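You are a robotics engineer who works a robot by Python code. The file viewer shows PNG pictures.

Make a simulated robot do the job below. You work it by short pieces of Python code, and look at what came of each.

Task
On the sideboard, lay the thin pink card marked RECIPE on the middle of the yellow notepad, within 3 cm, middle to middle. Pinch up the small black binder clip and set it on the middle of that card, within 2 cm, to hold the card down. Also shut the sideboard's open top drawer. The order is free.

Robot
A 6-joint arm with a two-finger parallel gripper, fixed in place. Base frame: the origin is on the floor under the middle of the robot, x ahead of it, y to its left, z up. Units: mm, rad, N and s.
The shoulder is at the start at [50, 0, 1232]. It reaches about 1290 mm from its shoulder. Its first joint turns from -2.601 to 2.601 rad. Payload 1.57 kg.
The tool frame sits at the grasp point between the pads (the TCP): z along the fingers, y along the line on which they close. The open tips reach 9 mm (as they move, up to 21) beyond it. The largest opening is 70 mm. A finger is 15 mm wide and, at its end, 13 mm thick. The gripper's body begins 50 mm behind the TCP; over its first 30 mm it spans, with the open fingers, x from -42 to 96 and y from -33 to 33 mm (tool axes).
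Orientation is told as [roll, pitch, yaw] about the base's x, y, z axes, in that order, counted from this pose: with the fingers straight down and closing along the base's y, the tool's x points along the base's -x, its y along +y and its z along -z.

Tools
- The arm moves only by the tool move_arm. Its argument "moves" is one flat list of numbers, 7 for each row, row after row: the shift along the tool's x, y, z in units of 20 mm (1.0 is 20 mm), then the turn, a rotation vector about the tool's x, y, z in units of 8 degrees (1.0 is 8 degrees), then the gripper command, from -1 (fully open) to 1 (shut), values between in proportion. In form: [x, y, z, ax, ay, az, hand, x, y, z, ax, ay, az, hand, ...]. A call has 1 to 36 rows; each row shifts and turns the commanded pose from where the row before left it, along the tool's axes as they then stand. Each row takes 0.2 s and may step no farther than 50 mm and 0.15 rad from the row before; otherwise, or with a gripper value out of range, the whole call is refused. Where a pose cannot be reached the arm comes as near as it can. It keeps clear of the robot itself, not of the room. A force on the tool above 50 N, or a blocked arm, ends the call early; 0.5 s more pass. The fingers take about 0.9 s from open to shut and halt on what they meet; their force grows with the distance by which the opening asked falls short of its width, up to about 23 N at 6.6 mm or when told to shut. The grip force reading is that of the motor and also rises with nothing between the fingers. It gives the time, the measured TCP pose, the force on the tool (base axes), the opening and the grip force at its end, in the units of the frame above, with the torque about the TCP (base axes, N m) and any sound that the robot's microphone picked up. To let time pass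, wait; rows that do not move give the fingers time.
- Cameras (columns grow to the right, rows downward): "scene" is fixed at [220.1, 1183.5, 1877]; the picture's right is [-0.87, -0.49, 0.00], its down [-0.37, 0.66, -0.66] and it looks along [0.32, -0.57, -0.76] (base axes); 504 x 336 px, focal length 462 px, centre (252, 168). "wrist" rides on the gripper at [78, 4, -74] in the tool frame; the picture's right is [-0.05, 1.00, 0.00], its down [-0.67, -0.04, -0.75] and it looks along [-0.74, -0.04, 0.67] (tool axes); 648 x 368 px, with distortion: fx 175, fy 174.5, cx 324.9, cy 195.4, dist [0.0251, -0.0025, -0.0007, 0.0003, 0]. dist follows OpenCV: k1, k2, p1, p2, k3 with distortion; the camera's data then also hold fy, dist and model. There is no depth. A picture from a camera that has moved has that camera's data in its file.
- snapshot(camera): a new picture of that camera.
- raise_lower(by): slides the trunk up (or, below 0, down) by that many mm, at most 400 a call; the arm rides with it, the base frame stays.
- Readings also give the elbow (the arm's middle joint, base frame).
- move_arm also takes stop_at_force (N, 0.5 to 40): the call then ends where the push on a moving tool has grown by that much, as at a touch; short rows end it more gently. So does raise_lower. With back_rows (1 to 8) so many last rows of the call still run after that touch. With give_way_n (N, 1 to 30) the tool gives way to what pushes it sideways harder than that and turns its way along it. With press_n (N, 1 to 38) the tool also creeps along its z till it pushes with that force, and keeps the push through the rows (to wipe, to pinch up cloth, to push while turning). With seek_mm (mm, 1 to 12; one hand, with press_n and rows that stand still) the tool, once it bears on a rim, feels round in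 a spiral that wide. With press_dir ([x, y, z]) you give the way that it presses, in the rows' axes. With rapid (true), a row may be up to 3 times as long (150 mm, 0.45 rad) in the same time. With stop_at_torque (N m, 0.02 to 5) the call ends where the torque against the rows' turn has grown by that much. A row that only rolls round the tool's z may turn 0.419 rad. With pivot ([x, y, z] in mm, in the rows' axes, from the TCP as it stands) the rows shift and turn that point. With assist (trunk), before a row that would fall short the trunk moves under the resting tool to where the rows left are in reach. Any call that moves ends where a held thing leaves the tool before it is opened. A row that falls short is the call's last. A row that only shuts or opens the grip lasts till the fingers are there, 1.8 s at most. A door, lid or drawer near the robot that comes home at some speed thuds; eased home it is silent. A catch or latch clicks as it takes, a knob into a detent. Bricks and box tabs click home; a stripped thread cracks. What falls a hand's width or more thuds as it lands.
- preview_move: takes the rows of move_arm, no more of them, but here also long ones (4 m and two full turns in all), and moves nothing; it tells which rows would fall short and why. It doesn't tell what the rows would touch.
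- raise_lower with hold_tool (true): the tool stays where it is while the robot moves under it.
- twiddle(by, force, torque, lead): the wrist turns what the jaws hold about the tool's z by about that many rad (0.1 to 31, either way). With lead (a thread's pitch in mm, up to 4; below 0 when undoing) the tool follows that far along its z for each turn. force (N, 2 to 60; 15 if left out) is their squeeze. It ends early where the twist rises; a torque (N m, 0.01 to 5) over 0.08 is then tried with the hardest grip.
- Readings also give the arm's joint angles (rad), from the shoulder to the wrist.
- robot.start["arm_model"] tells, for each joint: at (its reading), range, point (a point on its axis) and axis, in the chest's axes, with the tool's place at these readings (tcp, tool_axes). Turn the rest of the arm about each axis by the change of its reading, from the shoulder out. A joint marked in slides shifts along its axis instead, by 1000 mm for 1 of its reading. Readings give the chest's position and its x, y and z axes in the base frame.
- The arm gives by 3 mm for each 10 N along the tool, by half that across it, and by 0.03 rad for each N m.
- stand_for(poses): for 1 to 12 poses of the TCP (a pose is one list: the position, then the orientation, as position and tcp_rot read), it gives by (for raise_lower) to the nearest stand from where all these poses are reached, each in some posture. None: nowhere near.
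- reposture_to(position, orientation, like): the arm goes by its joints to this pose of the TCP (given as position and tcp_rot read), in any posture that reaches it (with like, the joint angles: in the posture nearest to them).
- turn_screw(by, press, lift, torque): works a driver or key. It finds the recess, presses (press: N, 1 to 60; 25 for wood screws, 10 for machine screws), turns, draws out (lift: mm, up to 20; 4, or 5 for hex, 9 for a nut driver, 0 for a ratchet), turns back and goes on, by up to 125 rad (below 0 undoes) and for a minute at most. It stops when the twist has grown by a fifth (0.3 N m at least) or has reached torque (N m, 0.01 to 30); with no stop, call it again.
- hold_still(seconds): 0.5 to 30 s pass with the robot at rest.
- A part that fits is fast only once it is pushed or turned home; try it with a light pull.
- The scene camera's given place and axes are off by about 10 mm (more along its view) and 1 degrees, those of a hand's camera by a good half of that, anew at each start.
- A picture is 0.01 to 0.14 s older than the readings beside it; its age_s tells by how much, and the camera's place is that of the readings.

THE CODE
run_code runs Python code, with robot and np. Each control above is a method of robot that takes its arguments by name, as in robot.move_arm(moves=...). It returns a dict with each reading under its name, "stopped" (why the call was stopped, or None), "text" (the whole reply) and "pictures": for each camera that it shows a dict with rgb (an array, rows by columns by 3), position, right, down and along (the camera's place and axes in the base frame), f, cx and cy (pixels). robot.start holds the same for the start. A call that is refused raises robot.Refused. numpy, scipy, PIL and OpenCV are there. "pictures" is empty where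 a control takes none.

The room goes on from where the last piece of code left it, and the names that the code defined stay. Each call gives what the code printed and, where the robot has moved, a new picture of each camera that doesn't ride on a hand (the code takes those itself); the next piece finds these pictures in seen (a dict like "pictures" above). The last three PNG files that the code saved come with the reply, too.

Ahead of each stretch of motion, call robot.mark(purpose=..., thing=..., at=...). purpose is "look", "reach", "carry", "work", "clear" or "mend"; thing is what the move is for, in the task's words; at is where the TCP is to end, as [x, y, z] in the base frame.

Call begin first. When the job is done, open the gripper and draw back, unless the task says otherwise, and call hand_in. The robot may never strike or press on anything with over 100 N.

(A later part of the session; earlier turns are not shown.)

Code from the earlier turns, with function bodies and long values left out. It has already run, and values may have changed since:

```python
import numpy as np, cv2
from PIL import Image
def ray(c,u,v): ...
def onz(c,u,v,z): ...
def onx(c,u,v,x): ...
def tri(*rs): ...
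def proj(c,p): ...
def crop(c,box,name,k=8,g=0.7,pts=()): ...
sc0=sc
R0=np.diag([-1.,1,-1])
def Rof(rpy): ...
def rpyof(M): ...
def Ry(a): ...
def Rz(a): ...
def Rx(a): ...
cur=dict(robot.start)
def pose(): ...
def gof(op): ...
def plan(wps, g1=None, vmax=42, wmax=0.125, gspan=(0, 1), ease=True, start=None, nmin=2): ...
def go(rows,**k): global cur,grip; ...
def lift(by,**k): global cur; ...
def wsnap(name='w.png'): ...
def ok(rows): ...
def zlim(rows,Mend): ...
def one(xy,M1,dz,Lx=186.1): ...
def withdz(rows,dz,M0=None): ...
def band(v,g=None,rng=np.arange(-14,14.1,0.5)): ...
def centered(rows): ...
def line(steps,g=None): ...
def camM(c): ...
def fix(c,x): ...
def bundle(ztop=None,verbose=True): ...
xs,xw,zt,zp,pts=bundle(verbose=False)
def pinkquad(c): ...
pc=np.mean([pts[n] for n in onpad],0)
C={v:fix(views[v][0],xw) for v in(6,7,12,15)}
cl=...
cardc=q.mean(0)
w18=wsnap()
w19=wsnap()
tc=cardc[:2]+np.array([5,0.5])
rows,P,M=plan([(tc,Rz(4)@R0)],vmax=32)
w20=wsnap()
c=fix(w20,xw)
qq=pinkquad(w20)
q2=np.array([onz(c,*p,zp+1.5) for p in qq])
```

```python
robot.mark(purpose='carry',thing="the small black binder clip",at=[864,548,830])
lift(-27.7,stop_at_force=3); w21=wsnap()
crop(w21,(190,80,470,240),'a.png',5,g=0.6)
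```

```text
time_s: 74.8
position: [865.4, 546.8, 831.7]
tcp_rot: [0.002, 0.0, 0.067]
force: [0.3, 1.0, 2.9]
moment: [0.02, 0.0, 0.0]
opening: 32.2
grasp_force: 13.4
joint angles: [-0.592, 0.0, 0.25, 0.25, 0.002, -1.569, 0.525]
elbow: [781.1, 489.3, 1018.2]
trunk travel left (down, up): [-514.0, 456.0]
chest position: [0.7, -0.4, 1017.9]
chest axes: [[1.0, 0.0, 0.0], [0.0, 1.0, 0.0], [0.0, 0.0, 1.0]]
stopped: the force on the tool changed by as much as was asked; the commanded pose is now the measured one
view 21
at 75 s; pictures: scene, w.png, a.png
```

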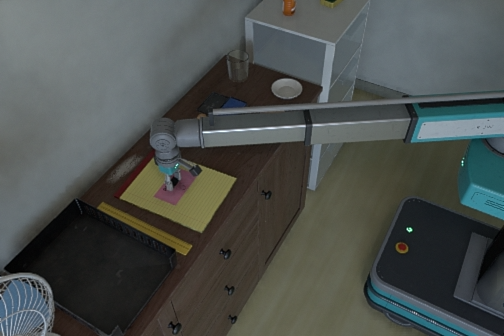

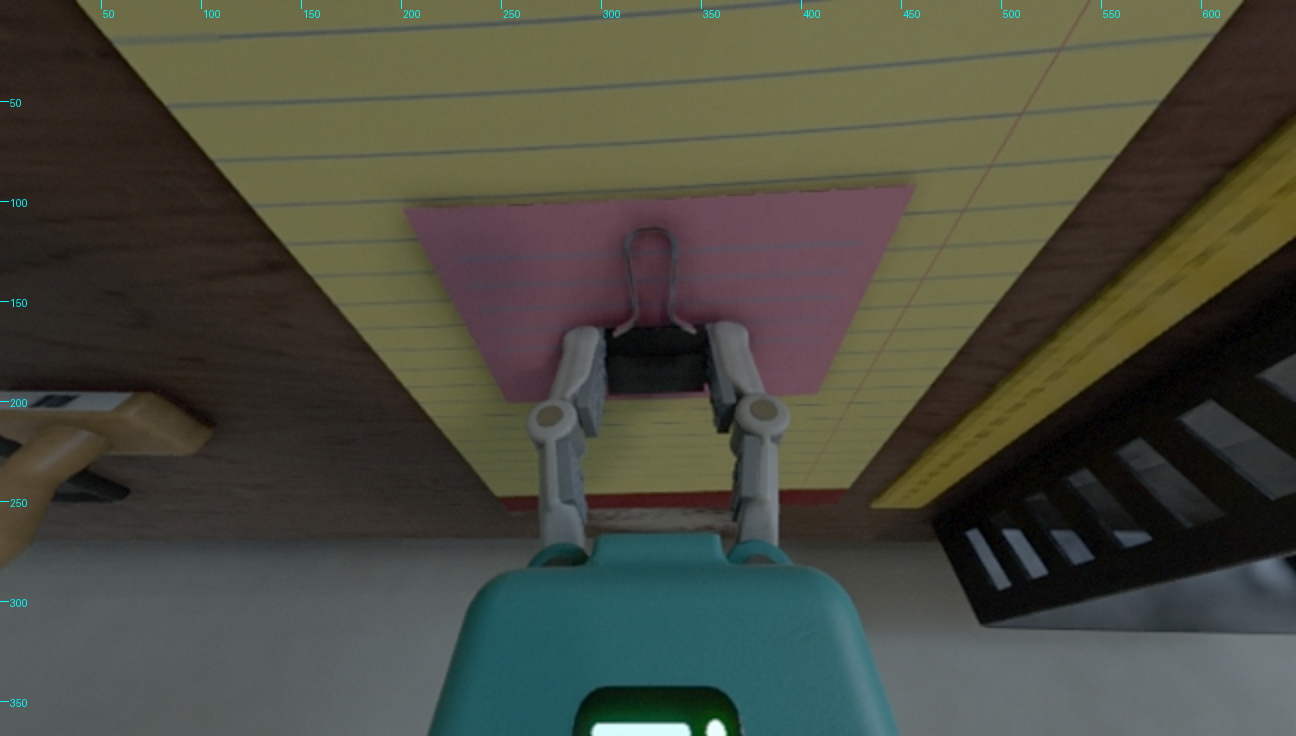

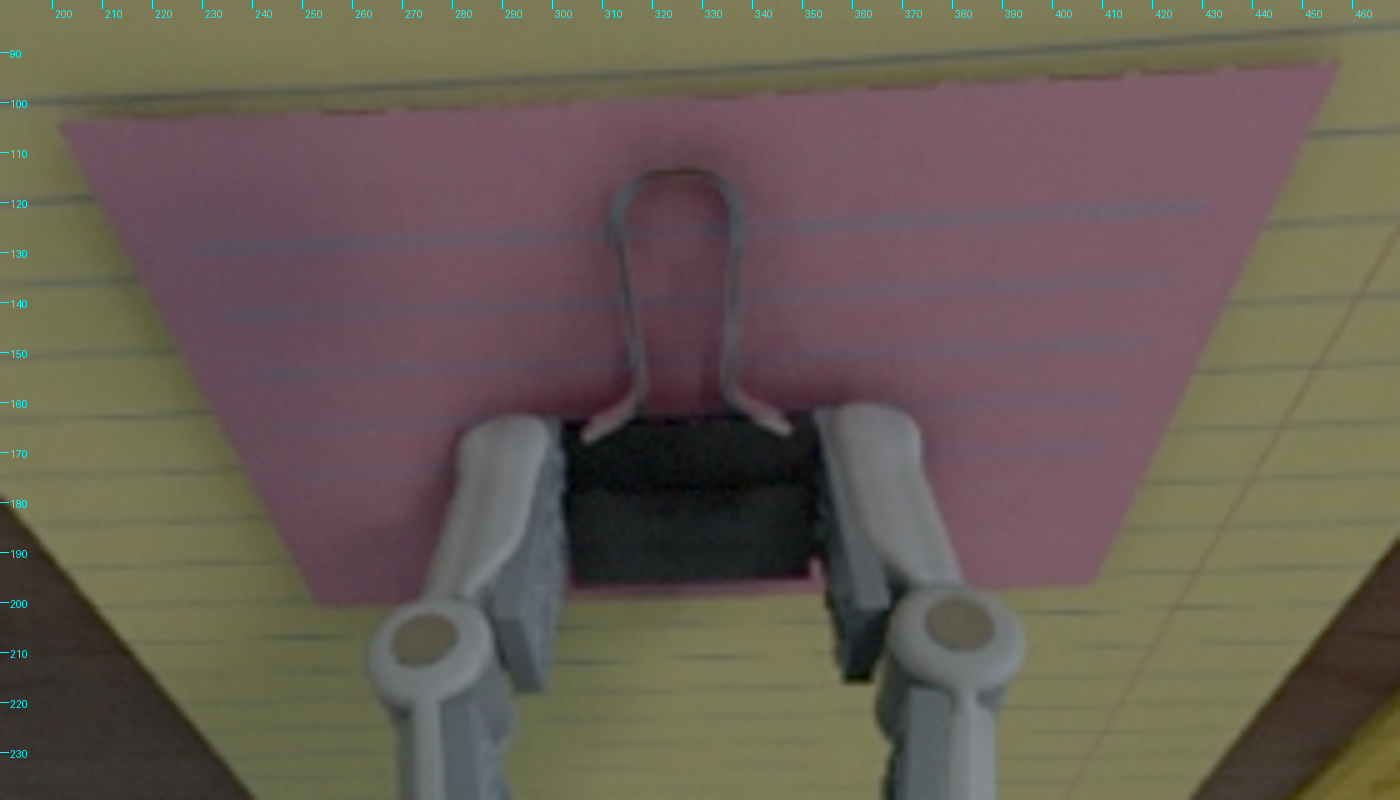

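```python
robot.mark(purpose='clear',thing="the small black binder clip",at=[864,548,960])
rows=[]
for op in(40,54,70): rows+=[0,0,0,0,0,0,gof(op)]
go(rows)
lift(130); w22=wsnap()
crop(w22,(240,20,420,150),'a.png',7,g=0.6)
s22=robot.snapshot(camera='scene')['pictures']['scene']
a=np.hstack([sc0['rgb'][:,:350],s22['rgb'][:,:350]]); Image.fromarray((255*(a/255.)**.7).astype(np.uint8)).resize((1750,840),Image.LANCZOS).save('b.png')
```

```text
time_s: 76.6
position: [863.9, 547.1, 834.2]
tcp_rot: [0.002, 0.0, 0.067]
force: [0.3, 0.3, 0.9]
mean force: [-0.01, 0.05, 0.12]
moment: [0.0, 0.02, -0.01]
opening: 70.1
grasp_force: 0.1
joint angles: [-0.592, 0.0, 0.25, 0.25, 0.0, -1.569, 0.525]
elbow: [782.1, 491.6, 1017.9]
joints allow a turn about the tool's z of: [2.443, -3.491]
trunk travel left (down, up): [-514.0, 456.0]
chest position: [-0.5, 0.4, 1018.3]
chest axes: [[1.0, 0.0, -0.0002], [0.0, 1.0, -0.0001], [0.0002, 0.0001, 1.0]]
time_s: 78.4
position: [863.5, 546.8, 963.5]
tcp_rot: [0.002, 0.0, 0.067]
force: [-0.9, -0.7, 0.7]
moment: [-0.01, 0.01, 0.0]
opening: 70.1
grasp_force: 0.1
joint angles: [-0.592, 0.0, 0.25, 0.25, 0.0, -1.569, 0.525]
elbow: [780.6, 491.6, 1150.5]
trunk travel left (down, up): [-644.0, 326.0]
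chest position: [0.5, -0.1, 1148.9]
chest axes: [[1.0, 0.0, 0.0001], [0.0, 1.0, 0.0001], [-0.0001, -0.0001, 1.0]]
view 22
at 78 s; pictures: scene, w.png, a.png, b.png
```

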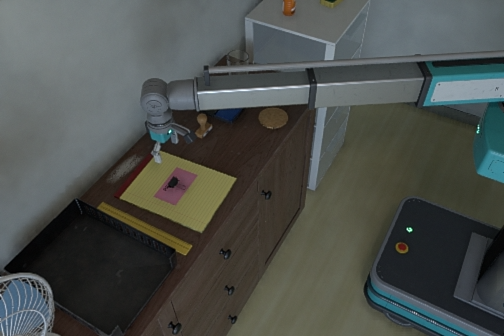

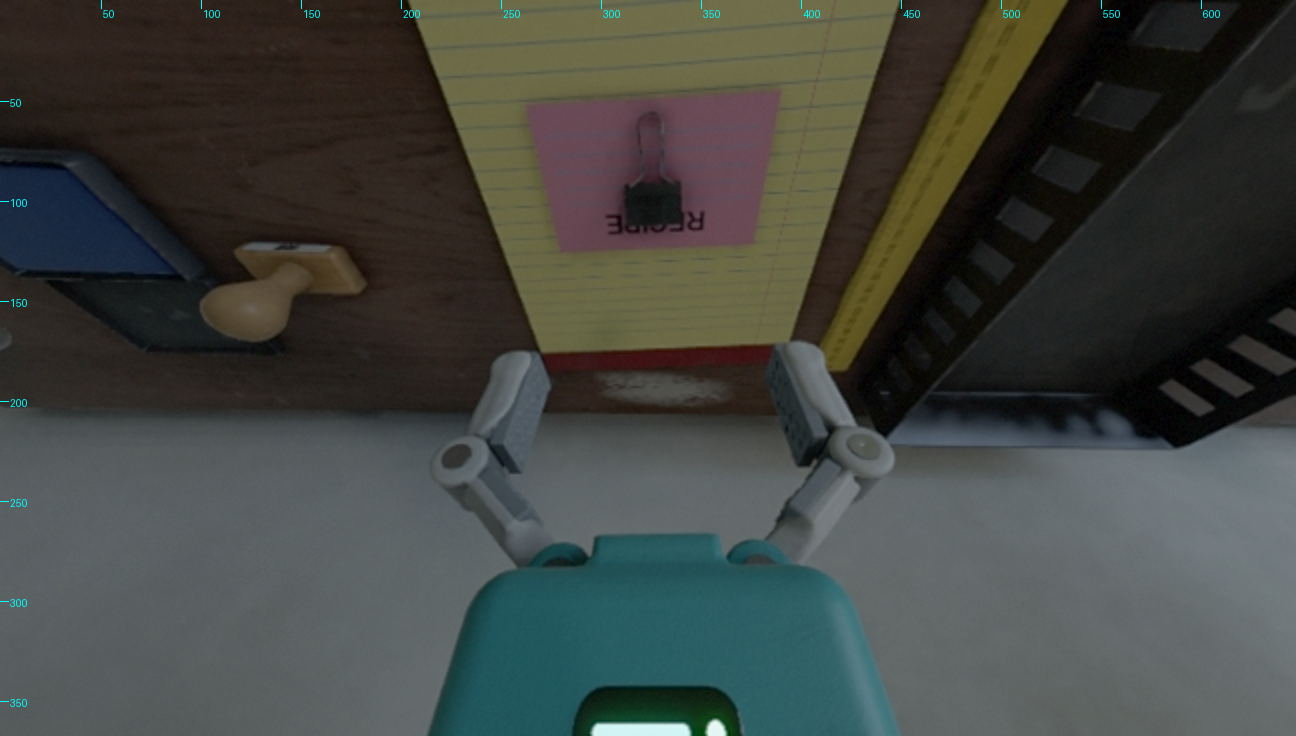

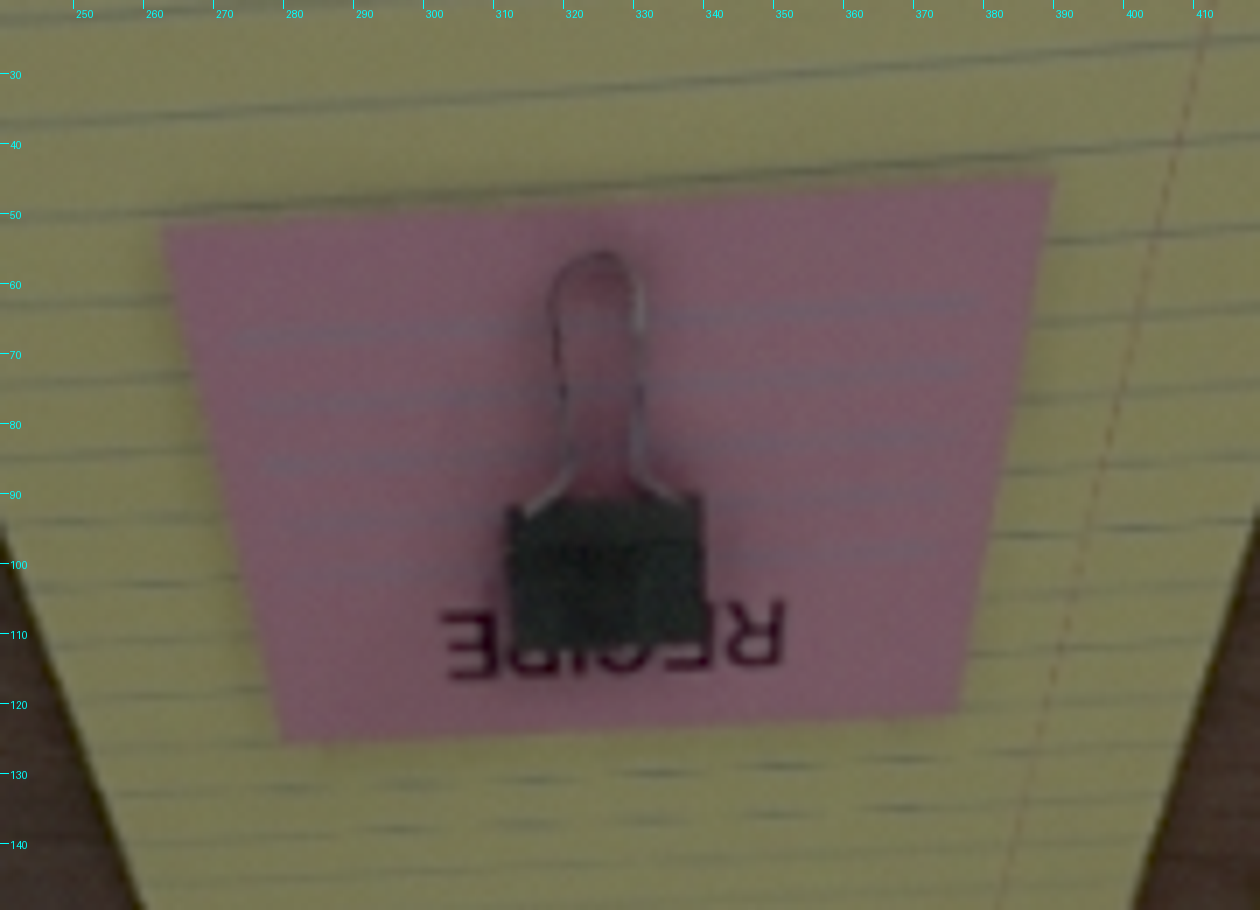

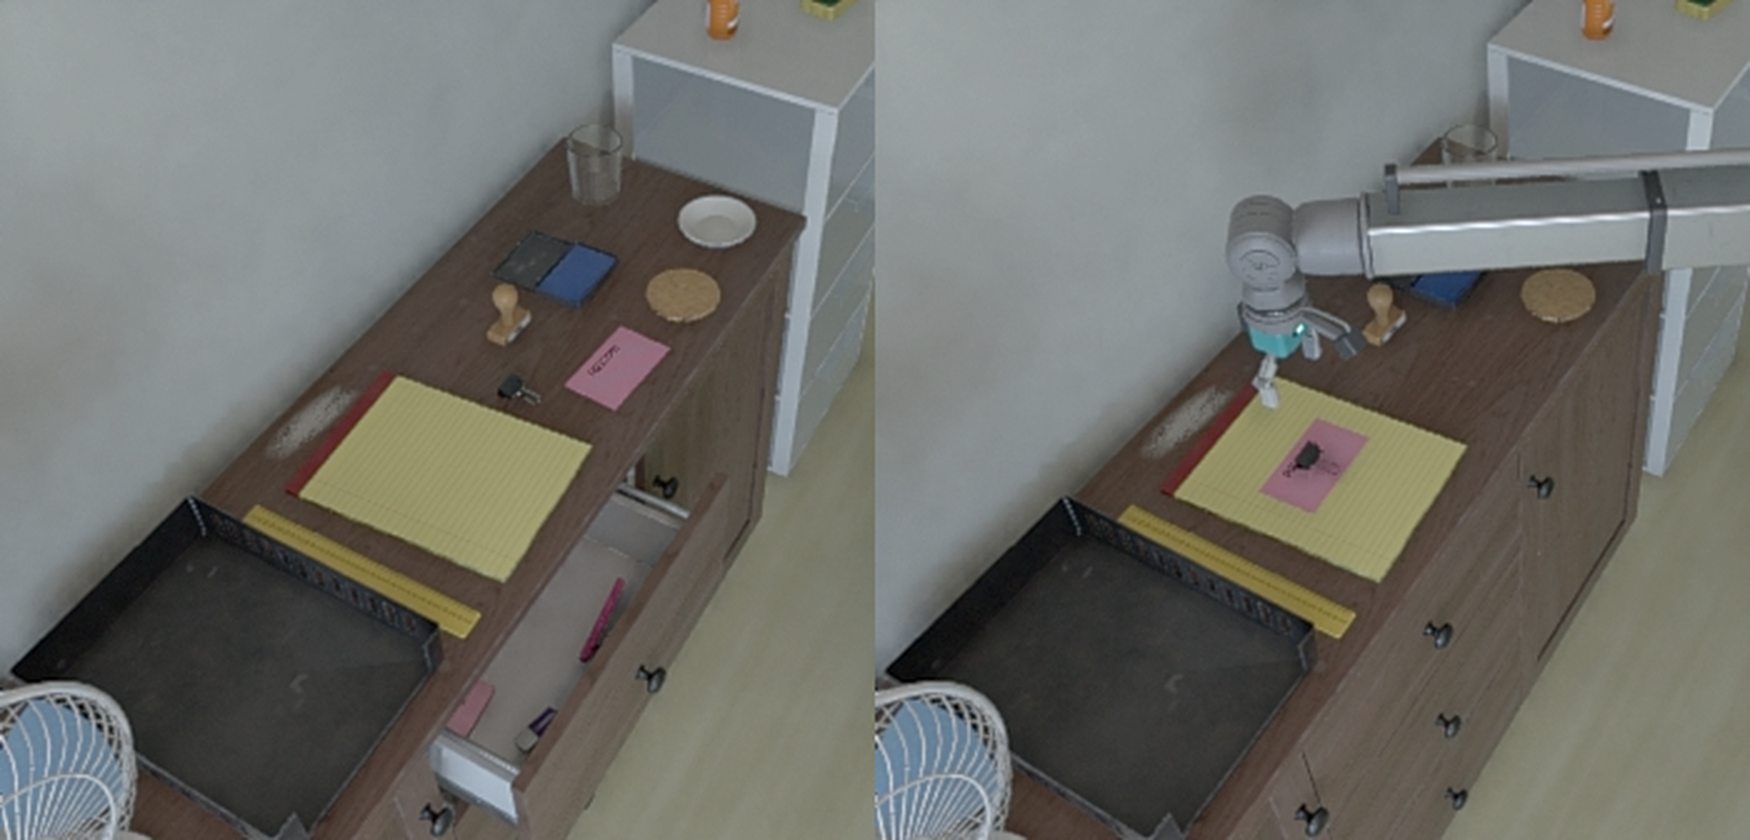

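```python
c=fix(w22,xw); z0=808.8
q3=np.array([onz(c,*p,z0) for p in[(262.5,52),(390.5,44.5),(376.3,121.5),(279.7,126)]]); cm=q3.mean(0)
lip=onz(c,325.8,90.7,z0+4); back=onz(c,326.5,111.8,z0+15); loop=onz(c,324.7,55.7,z0+3)
print('card',cm,'to pad',np.linalg.norm((cm-pc)[:2]))
print('clip body off',np.linalg.norm(((lip+back)/2-cm)[:2]),'whole clip off',np.linalg.norm(((loop+back)/2-cm)[:2]))
```

```text
card [858.47 548.11 808.8 ] to pad 5.308354626142109
clip body off 7.036846220720293 whole clip off 8.510003923178875
at 78 s; pictures: none, as the robot has not moved
```

Request:
hand_in()

```text
Handed in.
```

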